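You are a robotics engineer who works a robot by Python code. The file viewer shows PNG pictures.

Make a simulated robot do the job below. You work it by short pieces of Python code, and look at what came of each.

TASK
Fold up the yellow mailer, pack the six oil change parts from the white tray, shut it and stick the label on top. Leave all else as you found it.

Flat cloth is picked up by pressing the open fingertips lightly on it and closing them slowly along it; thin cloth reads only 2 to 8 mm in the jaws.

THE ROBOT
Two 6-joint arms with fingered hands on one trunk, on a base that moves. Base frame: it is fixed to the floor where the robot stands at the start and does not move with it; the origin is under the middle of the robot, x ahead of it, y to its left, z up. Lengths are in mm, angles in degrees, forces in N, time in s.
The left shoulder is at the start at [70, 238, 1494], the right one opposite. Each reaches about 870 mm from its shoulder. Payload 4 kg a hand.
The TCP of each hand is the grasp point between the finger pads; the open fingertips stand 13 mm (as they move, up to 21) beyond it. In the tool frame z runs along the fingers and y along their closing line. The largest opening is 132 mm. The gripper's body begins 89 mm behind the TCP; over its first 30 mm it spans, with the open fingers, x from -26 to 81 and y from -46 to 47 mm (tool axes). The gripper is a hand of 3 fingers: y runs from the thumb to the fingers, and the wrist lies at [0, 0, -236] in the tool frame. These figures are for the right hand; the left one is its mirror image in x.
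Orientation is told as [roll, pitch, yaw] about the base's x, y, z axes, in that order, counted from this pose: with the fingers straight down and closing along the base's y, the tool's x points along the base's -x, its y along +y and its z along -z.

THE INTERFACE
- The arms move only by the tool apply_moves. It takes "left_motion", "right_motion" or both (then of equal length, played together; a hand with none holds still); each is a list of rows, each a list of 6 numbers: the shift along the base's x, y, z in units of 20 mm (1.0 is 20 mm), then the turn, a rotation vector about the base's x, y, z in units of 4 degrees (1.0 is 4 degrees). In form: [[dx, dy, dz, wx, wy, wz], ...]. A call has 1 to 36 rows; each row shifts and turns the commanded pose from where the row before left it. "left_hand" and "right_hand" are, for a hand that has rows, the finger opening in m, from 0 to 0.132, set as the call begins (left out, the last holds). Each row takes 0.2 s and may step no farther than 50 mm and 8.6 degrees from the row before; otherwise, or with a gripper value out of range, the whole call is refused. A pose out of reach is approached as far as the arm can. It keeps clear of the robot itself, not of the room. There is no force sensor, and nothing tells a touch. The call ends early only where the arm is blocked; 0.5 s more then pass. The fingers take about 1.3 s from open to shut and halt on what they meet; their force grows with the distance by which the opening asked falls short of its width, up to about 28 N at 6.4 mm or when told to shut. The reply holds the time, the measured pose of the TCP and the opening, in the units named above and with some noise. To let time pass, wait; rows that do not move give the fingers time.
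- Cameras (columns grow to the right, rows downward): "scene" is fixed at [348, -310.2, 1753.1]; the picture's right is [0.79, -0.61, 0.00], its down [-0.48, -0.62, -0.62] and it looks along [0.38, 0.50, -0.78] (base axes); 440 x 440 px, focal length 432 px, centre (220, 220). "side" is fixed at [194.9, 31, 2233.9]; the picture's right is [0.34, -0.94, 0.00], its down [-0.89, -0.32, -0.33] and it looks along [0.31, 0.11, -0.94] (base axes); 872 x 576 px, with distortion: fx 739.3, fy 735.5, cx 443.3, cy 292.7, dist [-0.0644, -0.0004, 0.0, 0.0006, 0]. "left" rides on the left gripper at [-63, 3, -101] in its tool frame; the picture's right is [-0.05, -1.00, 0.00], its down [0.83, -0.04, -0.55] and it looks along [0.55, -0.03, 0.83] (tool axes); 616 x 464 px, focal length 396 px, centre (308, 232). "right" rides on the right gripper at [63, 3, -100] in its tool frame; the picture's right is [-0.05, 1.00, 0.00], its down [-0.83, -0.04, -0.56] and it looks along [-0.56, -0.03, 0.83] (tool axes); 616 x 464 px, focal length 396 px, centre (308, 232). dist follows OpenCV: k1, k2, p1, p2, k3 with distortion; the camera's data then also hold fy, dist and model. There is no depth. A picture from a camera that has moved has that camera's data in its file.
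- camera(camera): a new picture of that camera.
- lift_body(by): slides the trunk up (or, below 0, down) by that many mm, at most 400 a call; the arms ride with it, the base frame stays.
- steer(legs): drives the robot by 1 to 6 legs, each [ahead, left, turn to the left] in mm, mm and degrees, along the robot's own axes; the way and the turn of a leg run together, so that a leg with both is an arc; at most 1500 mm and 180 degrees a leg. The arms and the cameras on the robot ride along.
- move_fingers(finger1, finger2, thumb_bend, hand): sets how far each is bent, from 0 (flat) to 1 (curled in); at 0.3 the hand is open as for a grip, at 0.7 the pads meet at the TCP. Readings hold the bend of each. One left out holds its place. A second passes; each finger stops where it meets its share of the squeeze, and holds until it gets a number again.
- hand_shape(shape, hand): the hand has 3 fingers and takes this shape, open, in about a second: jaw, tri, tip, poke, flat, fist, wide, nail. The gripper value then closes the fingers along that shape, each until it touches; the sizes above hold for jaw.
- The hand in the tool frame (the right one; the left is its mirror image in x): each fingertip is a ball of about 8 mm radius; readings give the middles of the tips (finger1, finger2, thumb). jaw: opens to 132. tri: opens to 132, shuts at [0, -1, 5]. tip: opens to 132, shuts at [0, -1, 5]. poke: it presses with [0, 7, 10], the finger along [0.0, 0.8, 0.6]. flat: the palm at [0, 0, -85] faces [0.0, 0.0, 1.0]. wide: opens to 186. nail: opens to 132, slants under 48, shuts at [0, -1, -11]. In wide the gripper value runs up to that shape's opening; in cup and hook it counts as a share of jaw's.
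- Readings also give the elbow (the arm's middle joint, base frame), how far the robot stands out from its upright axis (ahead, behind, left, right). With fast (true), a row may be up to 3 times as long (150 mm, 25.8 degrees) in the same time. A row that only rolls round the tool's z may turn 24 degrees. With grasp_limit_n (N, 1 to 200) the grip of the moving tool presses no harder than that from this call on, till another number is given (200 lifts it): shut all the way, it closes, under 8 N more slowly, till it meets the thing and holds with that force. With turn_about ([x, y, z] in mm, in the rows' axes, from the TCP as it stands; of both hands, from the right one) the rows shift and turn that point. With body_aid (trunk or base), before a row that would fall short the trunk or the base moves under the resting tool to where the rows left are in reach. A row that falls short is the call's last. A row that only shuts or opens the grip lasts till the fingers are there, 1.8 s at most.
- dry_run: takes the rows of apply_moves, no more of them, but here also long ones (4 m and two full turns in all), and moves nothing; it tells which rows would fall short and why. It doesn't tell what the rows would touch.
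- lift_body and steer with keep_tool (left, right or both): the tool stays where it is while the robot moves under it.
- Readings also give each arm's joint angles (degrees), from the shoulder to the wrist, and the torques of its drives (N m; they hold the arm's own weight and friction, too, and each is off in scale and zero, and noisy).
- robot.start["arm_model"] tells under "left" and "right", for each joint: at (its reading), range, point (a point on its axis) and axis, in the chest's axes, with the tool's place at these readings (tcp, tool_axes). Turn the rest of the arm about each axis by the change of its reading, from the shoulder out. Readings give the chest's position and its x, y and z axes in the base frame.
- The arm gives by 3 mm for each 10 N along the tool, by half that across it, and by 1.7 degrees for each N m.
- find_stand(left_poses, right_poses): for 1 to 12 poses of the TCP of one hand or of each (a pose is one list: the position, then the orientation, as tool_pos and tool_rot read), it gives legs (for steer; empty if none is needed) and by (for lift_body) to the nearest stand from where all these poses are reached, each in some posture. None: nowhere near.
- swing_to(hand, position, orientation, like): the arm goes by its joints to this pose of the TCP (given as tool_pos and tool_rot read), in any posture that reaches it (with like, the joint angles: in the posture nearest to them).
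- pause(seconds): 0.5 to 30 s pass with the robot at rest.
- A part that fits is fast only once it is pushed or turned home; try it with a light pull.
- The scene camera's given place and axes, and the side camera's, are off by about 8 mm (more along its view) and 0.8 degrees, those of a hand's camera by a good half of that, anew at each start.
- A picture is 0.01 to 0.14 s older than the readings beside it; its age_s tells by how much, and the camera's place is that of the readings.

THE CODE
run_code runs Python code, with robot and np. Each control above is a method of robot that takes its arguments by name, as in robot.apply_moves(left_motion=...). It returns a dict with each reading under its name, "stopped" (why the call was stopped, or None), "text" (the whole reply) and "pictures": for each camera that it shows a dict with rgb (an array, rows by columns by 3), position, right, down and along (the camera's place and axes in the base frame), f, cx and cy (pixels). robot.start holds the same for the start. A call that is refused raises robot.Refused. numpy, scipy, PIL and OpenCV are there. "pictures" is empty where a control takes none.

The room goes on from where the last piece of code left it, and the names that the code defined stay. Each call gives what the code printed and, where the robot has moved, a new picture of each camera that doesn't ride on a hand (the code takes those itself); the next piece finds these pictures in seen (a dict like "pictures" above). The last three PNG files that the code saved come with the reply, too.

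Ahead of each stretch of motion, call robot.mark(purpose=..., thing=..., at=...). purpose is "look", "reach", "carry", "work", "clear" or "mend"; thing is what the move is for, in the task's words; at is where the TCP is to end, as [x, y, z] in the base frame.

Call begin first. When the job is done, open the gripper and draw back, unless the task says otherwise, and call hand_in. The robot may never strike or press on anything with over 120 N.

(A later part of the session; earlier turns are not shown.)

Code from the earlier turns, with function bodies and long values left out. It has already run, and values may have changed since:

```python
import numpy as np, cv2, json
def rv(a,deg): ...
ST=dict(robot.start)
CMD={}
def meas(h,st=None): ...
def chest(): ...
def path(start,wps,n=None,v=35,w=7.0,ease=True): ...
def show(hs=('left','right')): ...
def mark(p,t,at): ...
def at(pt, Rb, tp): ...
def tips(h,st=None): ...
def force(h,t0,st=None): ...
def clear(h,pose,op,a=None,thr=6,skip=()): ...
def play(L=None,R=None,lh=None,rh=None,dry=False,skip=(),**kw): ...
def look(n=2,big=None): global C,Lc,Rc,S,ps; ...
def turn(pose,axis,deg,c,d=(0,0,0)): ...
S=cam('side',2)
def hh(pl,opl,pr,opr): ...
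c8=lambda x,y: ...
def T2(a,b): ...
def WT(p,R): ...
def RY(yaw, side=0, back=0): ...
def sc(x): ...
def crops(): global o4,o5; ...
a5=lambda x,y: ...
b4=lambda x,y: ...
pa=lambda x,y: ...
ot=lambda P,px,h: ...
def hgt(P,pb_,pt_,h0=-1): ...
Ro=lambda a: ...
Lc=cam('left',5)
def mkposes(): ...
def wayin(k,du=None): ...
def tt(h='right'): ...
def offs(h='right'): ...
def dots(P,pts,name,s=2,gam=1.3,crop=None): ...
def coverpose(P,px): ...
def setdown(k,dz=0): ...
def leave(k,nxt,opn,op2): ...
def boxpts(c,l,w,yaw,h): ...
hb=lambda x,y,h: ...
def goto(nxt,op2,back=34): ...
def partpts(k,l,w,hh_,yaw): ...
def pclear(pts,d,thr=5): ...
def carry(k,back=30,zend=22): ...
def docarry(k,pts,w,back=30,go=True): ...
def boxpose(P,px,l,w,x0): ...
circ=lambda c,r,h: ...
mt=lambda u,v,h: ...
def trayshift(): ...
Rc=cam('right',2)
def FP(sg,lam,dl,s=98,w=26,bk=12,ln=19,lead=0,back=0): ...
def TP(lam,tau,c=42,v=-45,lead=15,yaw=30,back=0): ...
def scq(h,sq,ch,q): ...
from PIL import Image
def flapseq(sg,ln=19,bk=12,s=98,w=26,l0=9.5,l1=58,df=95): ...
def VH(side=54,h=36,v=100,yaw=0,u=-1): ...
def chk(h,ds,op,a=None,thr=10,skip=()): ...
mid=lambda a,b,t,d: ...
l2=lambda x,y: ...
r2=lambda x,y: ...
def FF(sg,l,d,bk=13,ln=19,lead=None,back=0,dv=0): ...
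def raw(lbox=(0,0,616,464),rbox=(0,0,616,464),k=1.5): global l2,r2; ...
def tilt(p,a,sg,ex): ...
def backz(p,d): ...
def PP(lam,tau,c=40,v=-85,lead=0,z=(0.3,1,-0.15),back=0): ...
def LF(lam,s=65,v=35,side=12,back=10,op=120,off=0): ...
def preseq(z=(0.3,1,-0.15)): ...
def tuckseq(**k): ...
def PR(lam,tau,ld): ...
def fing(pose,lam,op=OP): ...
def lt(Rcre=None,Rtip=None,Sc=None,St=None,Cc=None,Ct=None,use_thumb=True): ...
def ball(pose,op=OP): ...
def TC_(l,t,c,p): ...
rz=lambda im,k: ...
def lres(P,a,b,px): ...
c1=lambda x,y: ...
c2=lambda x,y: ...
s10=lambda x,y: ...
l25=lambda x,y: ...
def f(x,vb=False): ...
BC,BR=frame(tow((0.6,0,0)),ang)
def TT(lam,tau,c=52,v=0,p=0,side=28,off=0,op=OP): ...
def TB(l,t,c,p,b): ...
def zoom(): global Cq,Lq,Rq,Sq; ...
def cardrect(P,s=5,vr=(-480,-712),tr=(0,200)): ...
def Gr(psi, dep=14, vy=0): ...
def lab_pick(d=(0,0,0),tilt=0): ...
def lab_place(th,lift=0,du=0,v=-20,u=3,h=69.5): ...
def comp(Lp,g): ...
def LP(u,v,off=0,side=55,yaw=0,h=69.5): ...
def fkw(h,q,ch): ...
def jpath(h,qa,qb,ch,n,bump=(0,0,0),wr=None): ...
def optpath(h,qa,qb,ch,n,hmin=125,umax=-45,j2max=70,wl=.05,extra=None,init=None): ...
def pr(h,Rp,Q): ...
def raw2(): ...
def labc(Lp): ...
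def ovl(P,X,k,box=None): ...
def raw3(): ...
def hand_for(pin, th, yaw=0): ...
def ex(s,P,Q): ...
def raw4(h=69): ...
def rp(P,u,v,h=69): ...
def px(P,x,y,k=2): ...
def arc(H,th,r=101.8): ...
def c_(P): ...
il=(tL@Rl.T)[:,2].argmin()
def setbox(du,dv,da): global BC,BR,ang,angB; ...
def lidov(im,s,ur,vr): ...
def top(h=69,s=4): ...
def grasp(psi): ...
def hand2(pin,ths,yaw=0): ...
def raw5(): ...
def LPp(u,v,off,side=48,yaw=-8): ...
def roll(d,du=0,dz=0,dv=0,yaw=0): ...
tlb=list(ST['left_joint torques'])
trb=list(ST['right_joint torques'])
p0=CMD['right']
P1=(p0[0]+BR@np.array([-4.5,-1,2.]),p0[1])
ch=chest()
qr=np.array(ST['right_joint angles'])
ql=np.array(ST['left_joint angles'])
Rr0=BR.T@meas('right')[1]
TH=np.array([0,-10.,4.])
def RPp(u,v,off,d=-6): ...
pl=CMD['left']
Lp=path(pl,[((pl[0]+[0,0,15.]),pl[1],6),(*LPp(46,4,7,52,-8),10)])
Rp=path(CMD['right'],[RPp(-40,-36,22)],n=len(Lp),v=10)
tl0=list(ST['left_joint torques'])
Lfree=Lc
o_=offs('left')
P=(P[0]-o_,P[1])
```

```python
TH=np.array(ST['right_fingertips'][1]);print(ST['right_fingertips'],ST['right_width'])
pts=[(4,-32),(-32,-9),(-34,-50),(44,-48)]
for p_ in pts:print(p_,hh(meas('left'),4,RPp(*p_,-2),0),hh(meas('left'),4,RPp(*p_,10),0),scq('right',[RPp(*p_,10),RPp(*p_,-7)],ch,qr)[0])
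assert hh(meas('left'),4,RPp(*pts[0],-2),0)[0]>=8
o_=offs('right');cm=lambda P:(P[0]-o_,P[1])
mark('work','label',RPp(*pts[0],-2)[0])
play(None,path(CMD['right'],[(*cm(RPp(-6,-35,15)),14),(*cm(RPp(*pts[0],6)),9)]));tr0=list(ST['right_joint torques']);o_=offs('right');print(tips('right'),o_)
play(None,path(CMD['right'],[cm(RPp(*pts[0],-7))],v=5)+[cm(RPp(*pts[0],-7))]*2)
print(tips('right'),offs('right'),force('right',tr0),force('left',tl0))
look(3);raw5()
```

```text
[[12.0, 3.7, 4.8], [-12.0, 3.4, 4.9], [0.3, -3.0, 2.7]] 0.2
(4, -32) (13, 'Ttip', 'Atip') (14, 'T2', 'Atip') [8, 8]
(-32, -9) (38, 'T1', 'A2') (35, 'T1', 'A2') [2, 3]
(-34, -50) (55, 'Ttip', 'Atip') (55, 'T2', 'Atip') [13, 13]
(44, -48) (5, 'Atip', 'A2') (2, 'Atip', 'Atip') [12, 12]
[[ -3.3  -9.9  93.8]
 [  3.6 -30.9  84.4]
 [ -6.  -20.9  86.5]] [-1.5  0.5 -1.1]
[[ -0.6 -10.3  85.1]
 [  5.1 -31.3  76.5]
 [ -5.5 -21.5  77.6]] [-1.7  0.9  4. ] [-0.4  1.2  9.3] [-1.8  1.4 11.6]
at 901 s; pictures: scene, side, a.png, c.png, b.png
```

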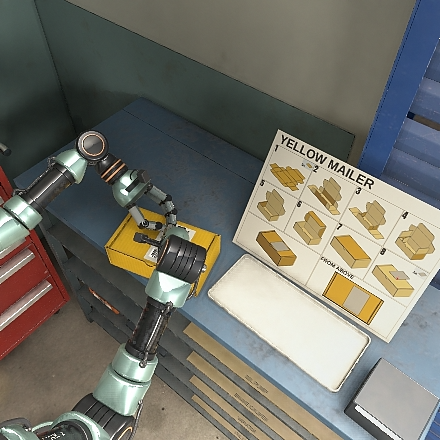

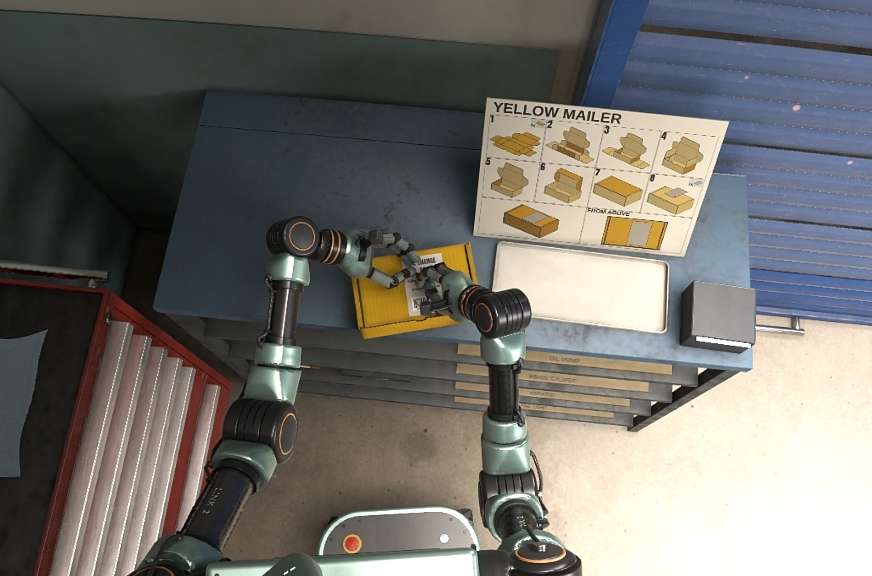

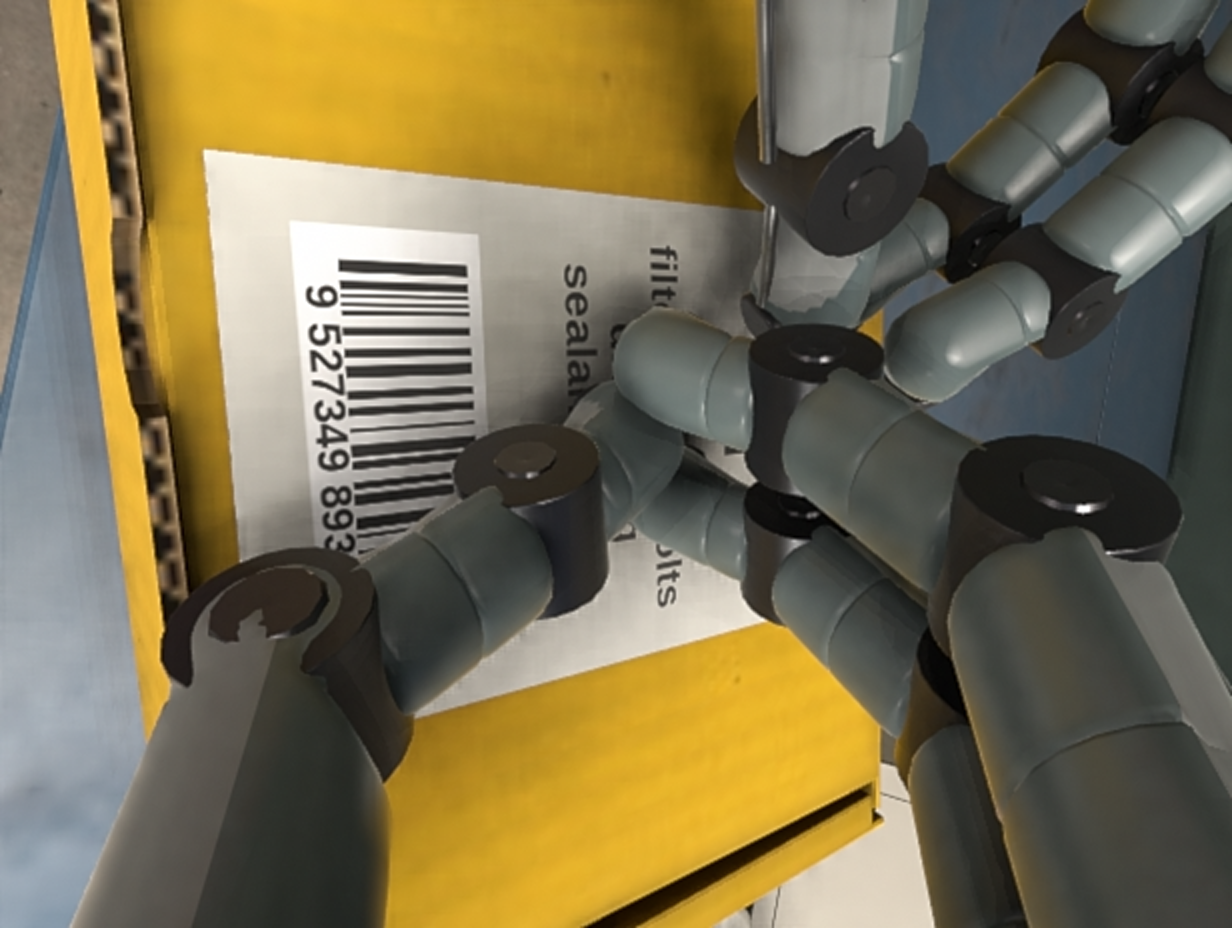

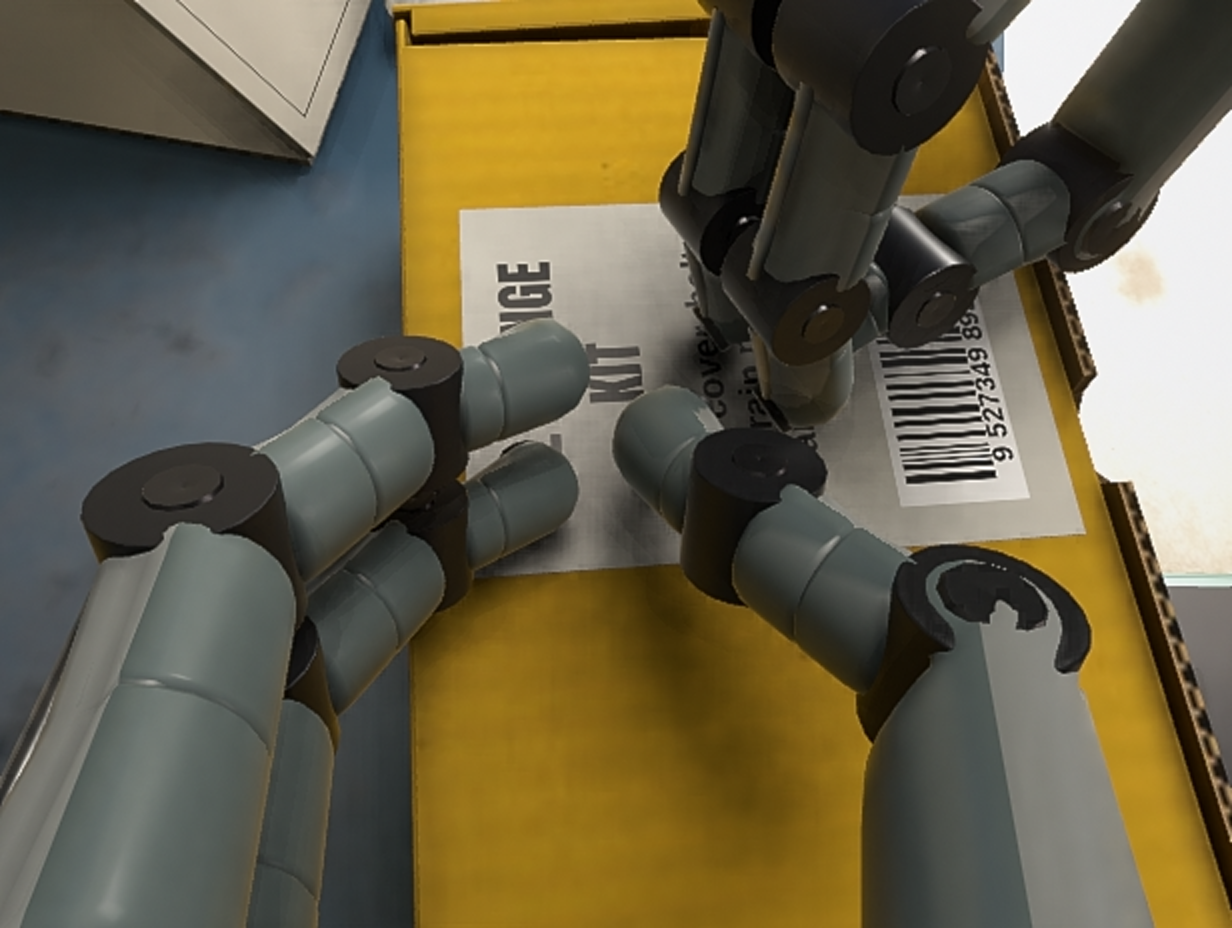

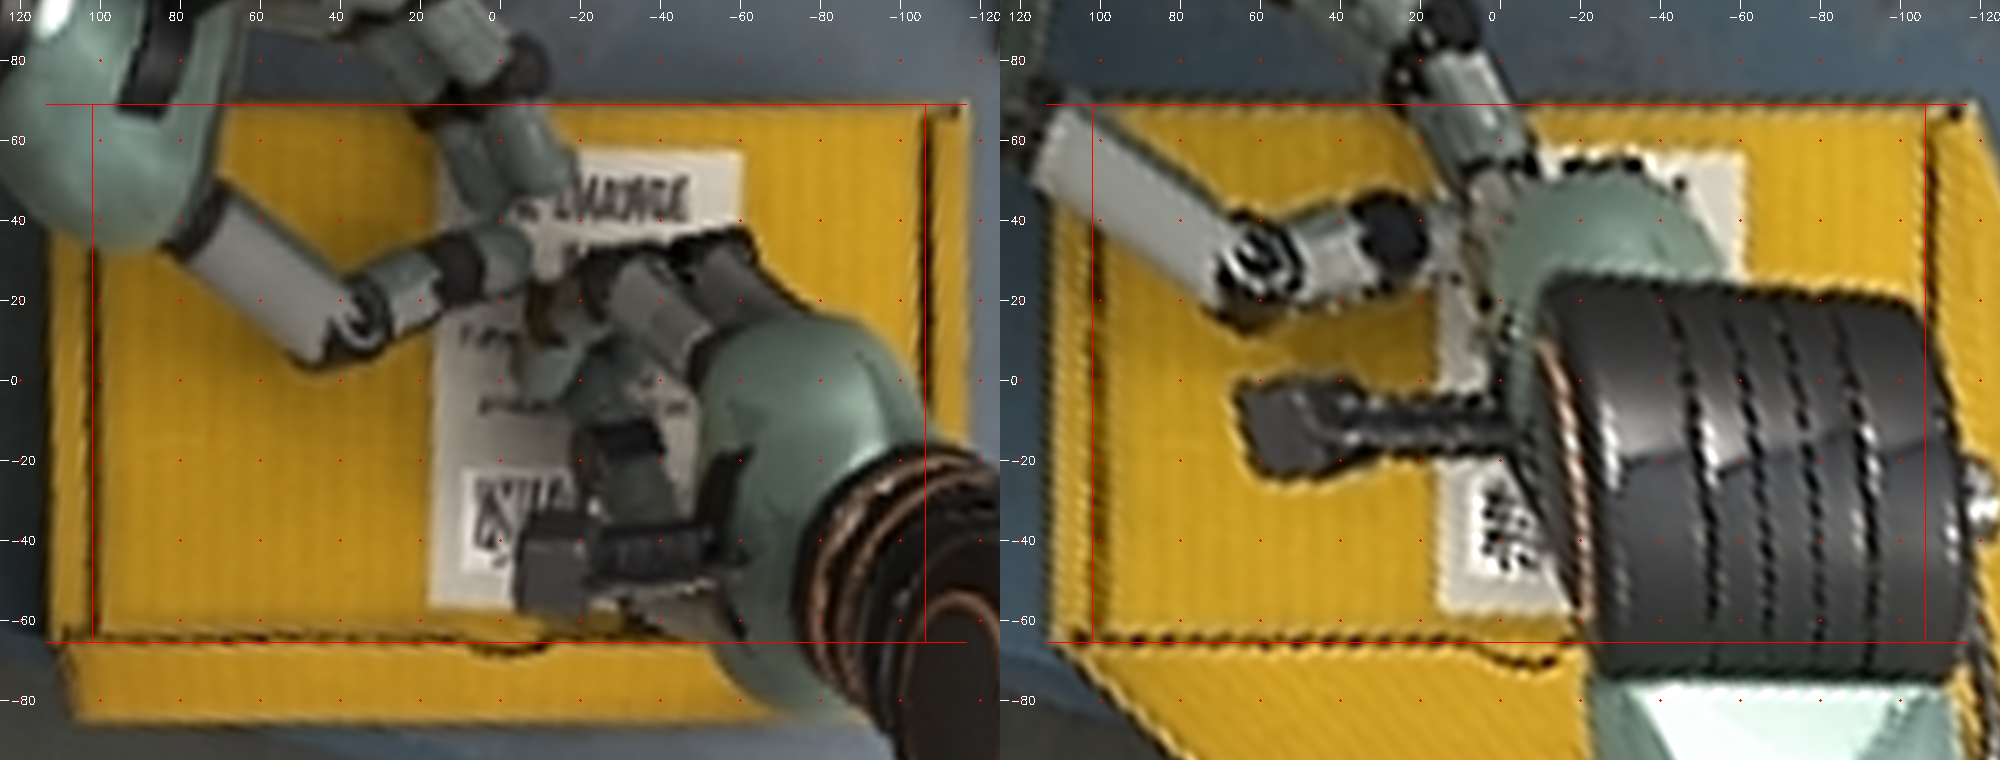

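```python
def hop(u,v,deep,prev):
    wp=[(*cm(RPp(*prev,7)),8),(*cm(RPp(prev[0]*.5+u*.5,prev[1]*.5+v*.5,11)),14),(*cm(RPp(u,v,6)),14),(*cm(RPp(u,v,deep)),5)]
    return path(CMD['right'],wp)+[cm(RPp(u,v,deep))]*2
for i in(1,2):print(clear('right',RPp(*pts[i],-2),0,thr=14,skip=('lid',)))
for i in(1,2):
    mark('work','label',RPp(*pts[i],-2)[0])
    play(None,hop(*pts[i],-9,pts[i-1]))
    print(tips('right'),offs('right'),force('right',tr0),force('left',tl0))
look(3);raw5()
```

```text
['F:T2 9', 'tuck:T2 8']
['F:T2 8', 'tuck:T2 8']
[[-36.1  11.9  84.2]
 [-30.3  -9.1  75.7]
 [-39.9   0.9  76.4]] [-0.8  0.5  5.1] [-1.8 -0.7 11.7] [-1.1  0.9 11. ]
[[-40.  -29.9  83.4]
 [-32.4 -51.2  76.1]
 [-42.  -41.2  76.9]] [-0.3 -0.5  5.6] [ 0.3  0.9 10.3] [-0.6  0.6 10.8]
at 907 s; pictures: scene, side, a.png, c.png, b.png
```

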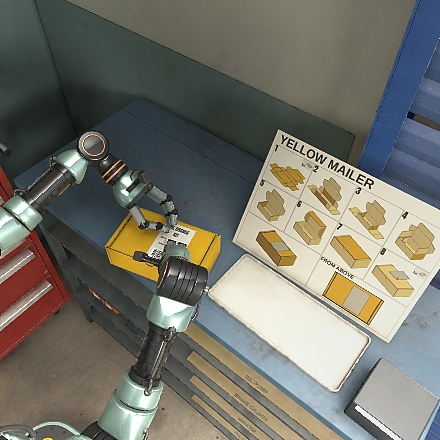

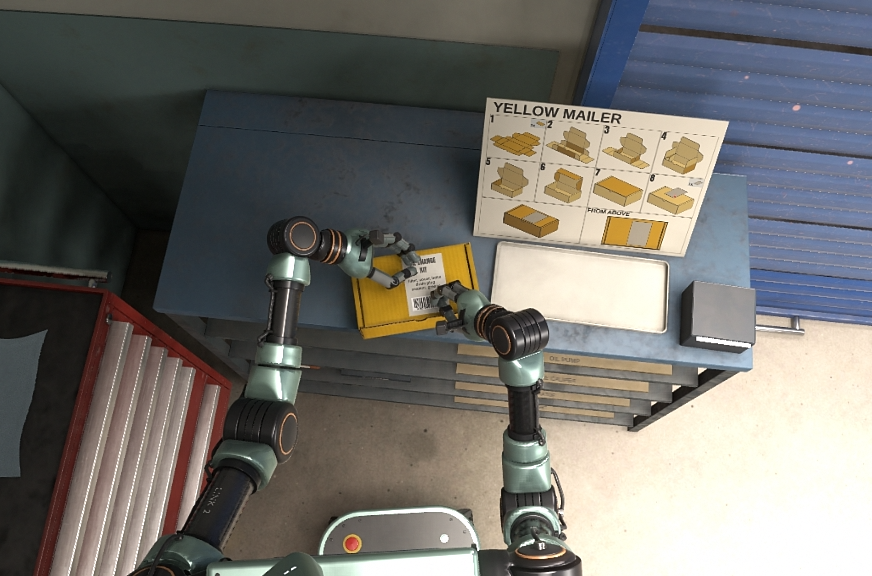

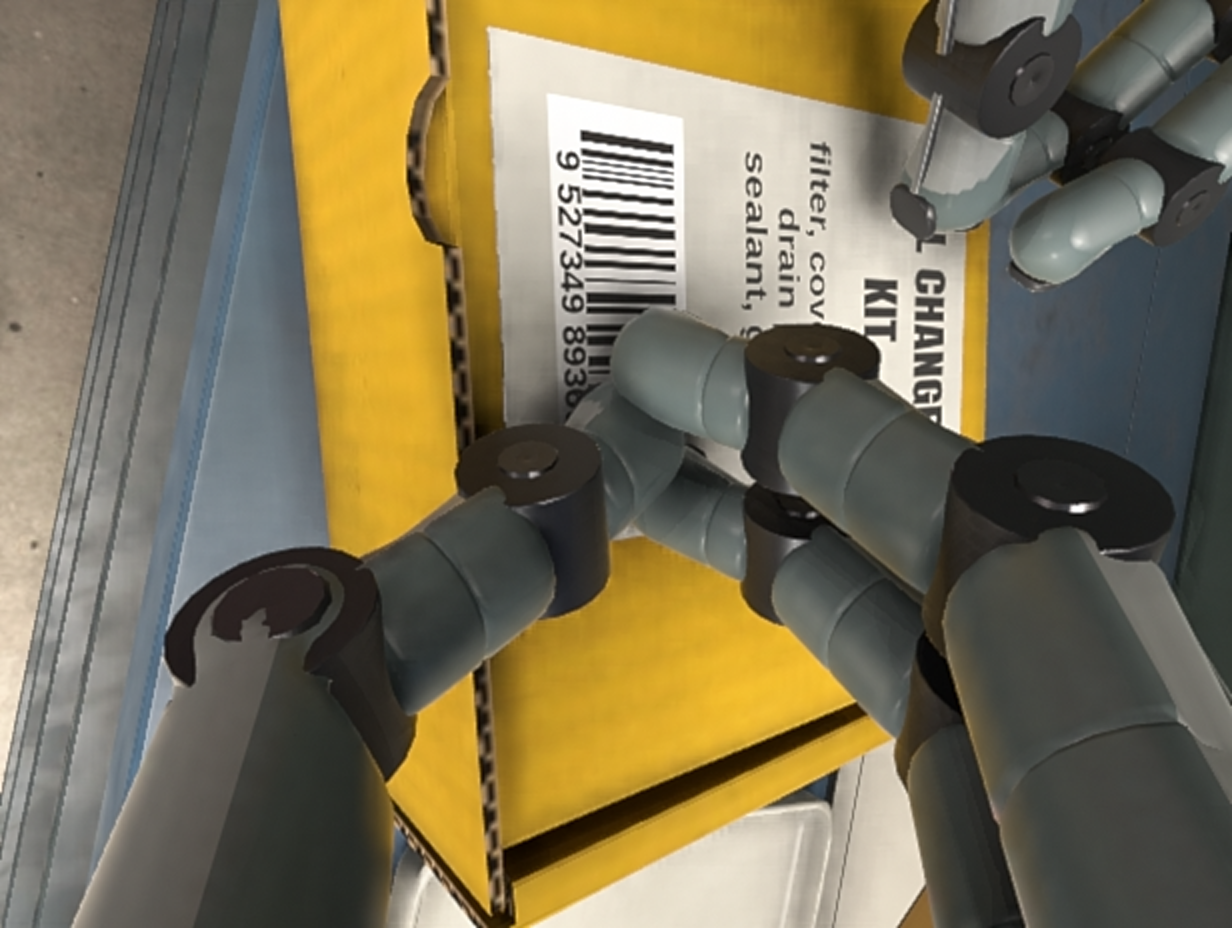

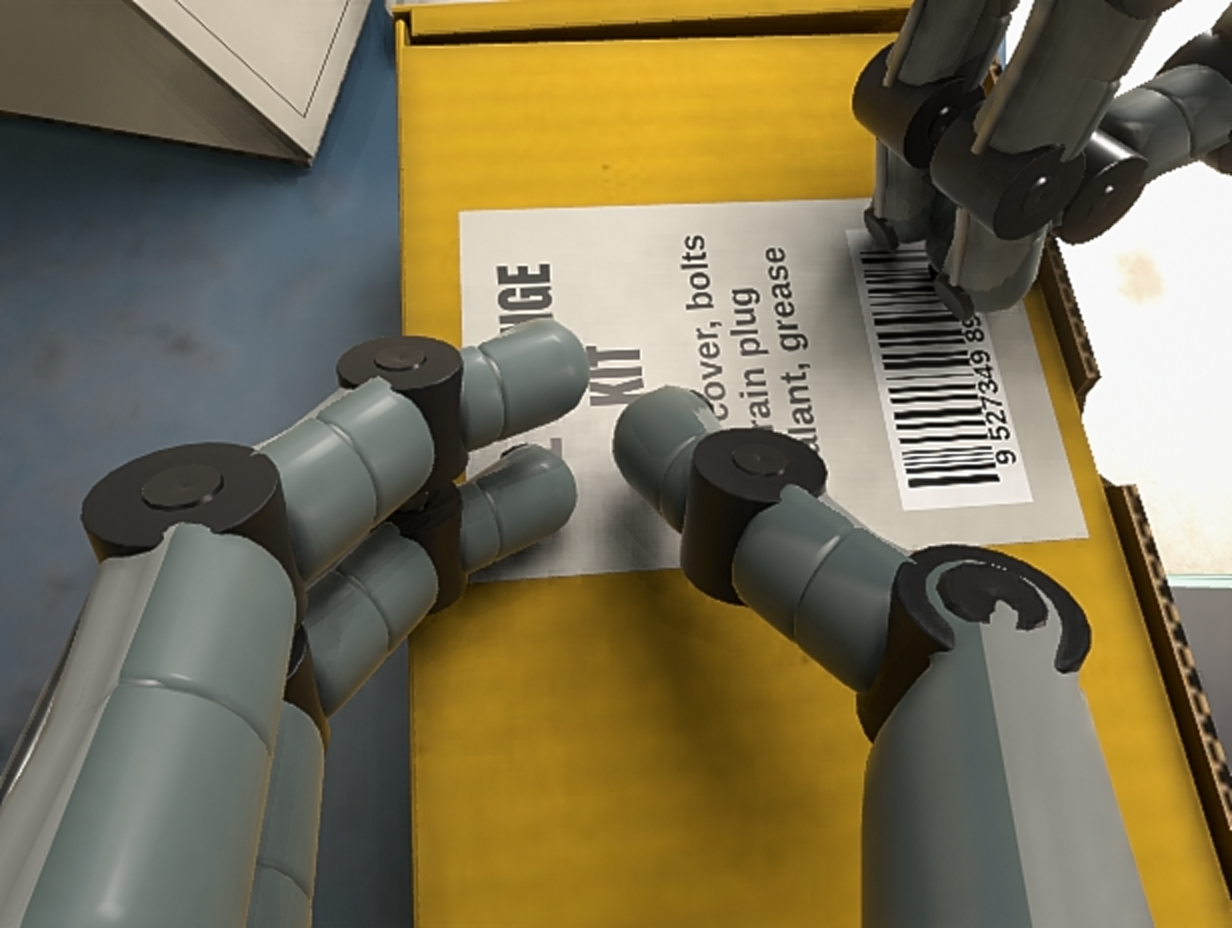

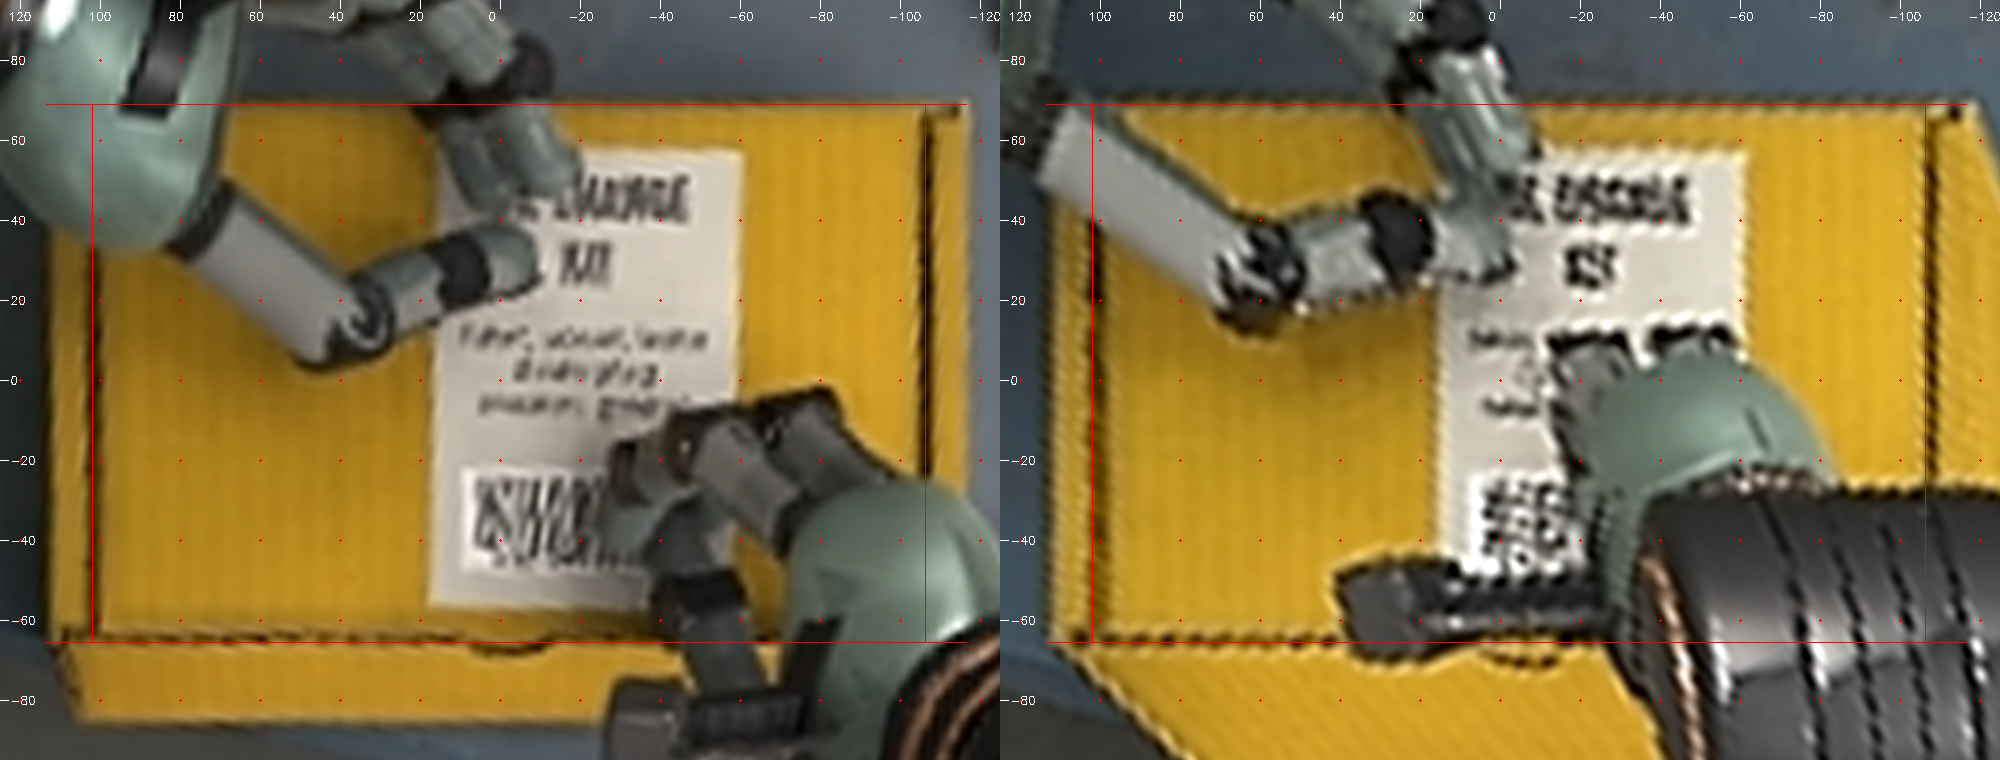

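```python
pl=CMD['left'];lh_=LPp(44,26,16,66,-8)
Lp=path(pl,[((pl[0]+[0,0,14.]),pl[1],8),(*lh_,10)],w=4)
Rp=hop(*pts[3],-8,pts[2]);n=len(Rp);Lp=Lp+[Lp[-1]]*(n-len(Lp))
print(len(Lp),n,[hh(a_,4,b_,0)[0] for a_,b_ in zip(Lp,Rp)],scq('left',Lp,ch,np.array(ST['left_joint angles']))[0]);chk('left',Lp,4,thr=8)
print(clear('left',LPp(38,2,-1,68,-8),4,thr=10),scq('left',[LPp(38,2,-1,68,-8),LPp(38,2,10,68,-8)],ch,ql))
assert min(hh(a_,4,b_,0)[0] for a_,b_ in zip(Lp,Rp))>=12
mark('work','label',RPp(*pts[3],-2)[0])
play(Lp,Rp)
print(tips('right'),offs('right'),force('right',tr0),tips('left'))
look(3);raw5()
```

```text
14 14 [55, 55, 51, 43, 38, 37, 37, 35, 35, 36, 38, 38, 38, 38] [3, 3, 4, 5, 6, 7, 8, 8, 8, 8, 8, 8, 8, 8]
left [(0, ['lid:Btip -2']), (1, ['lid:Btip 5'])]
['lid:Btip 0'] ([6, 6], array([[ 45., -11.,   0.,  48.,  60., -87.,   6.],
       [ 45., -11.,   0.,  50.,  60., -88.,   8.]]))
[[ 41.6 -26.7  85.9]
 [ 47.3 -48.4  77.4]
 [ 37.8 -38.4  78.1]] [0.7 1.1 5.8] [ 0.2 -0.6 10.3] [[ 42.   15.6 115.5]
 [ 43.3  26.2  92.6]
 [ 21.6  24.5 104.4]]
at 910 s; pictures: scene, side, a.png, c.png, b.png
```

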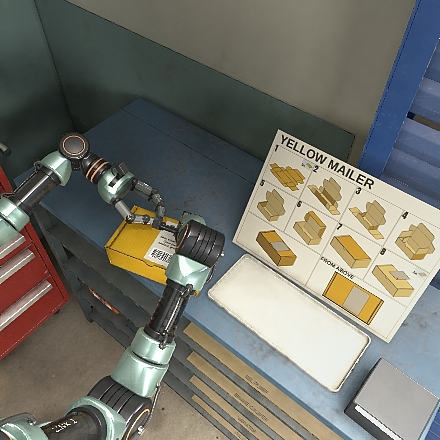

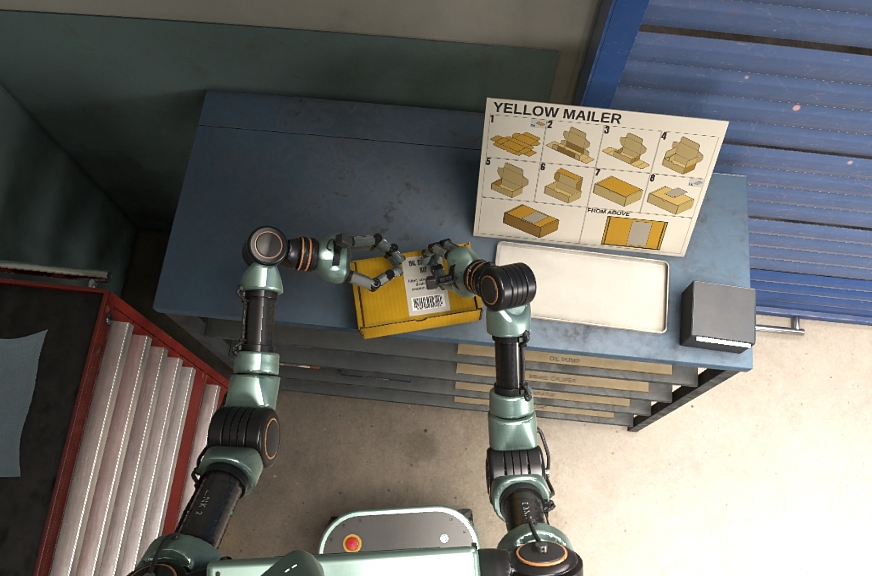

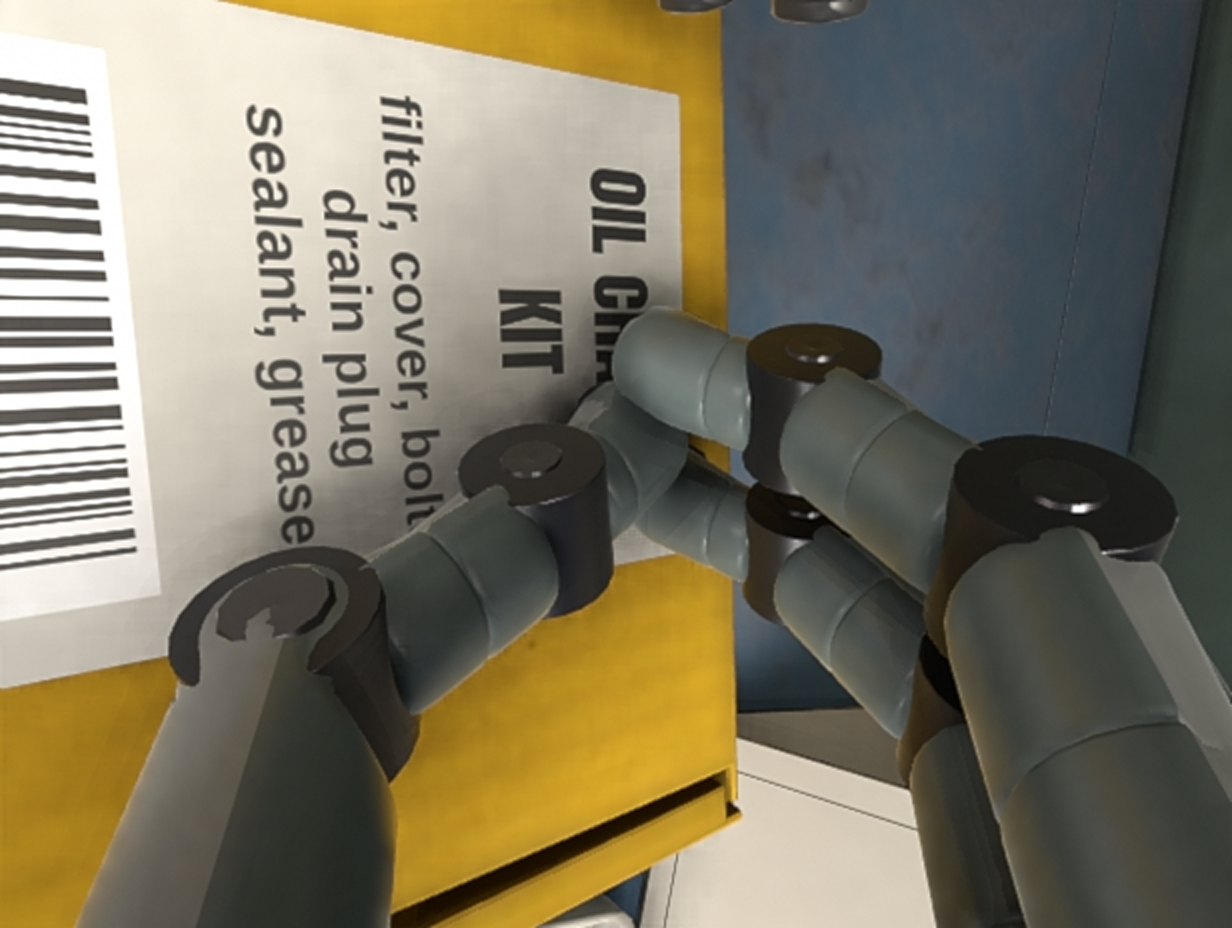

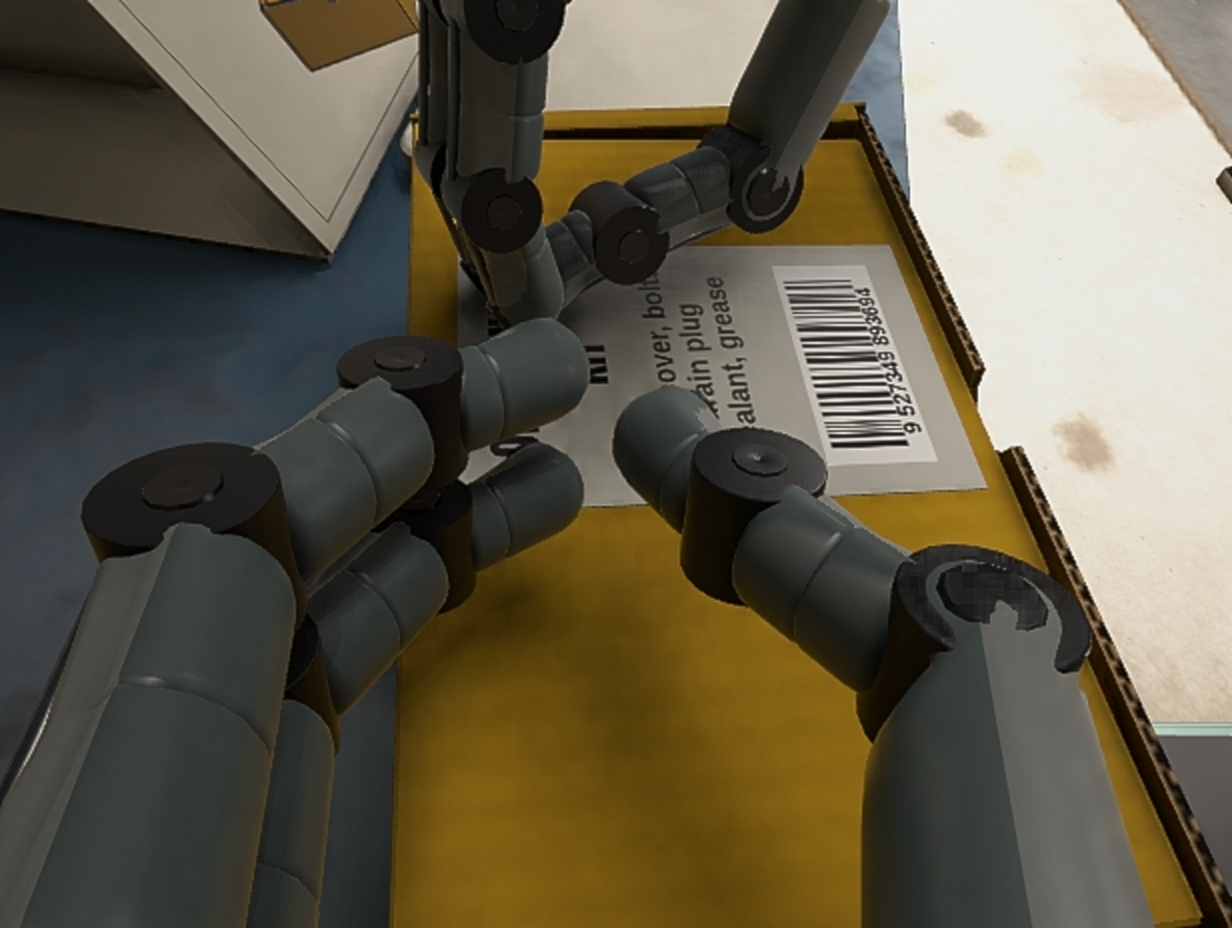

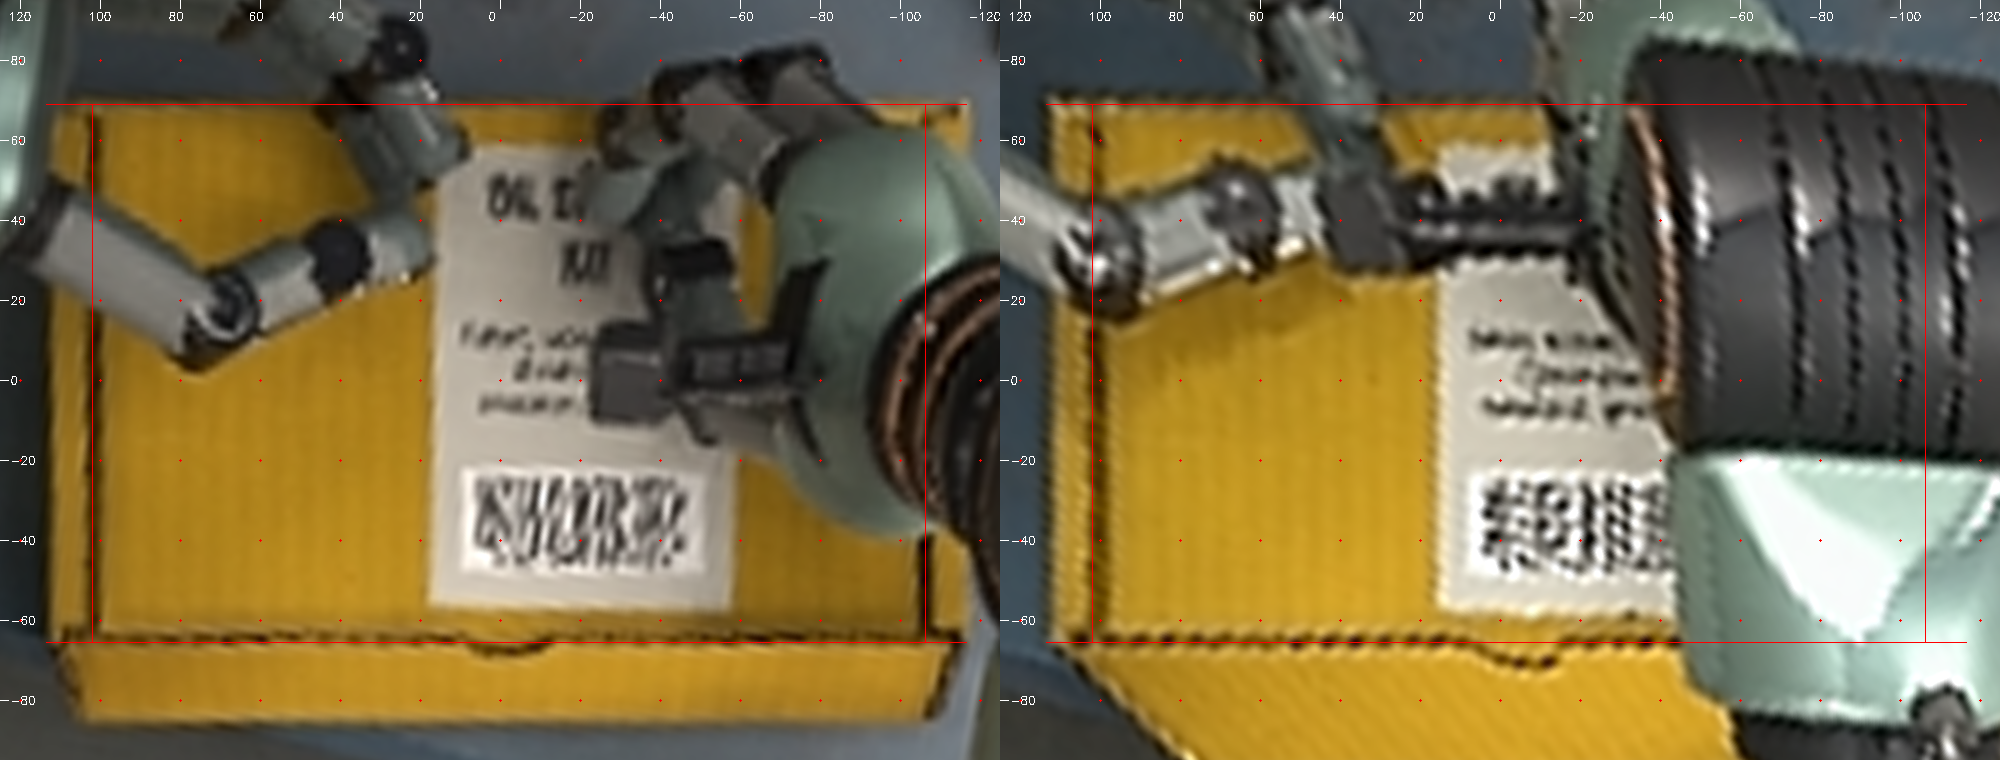

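```python
Rp=hop(42,-90,-10,pts[3]);n=len(Rp)
Lp=path(CMD['left'],[LPp(42,-2,5,68,-8)],n=n,v=10)
print([hh(a_,4,b_,0)[0] for a_,b_ in zip(Lp,Rp)])
mark('work','label',LPp(42,-2,0,68,-8)[0])
play(Lp,Rp)
tl0=list(ST['left_joint torques']);ol=offs('left');print(tips('left')[il],ol,tips('right'),force('right',tr0))
P=LPp(42,-2,-3,68,-8);P=(P[0]-ol,P[1])
play(path(CMD['left'],[P],v=4),None)
print(tips('left')[il],offs('left'),force('left',tl0),ST['left_fingertips'])
look(4);raw5();Lb,Rb,Sb=Lc,Rc,S
```

```text
[36, 31, 32, 40, 50, 60, 58, 57, 56, 54, 51, 50]
[40.4 -0.4 82.4] [-2.3  0.1 -0.8] [[ 36.7 -68.8  83.9]
 [ 43.9 -90.8  76.2]
 [ 34.5 -80.4  77.4]] [ 0.   2.3 13.5]
[41.5 -2.4 75.1] [-1.5 -0.8 -1.4] [-0.5 -0.7  2.4] [[-12.6, 10.6, 5.1], [12.2, 9.3, 4.2], [-0.1, -10.9, 4.2]]
at 915 s; pictures: scene, side, a.png, c.png, b.png
```

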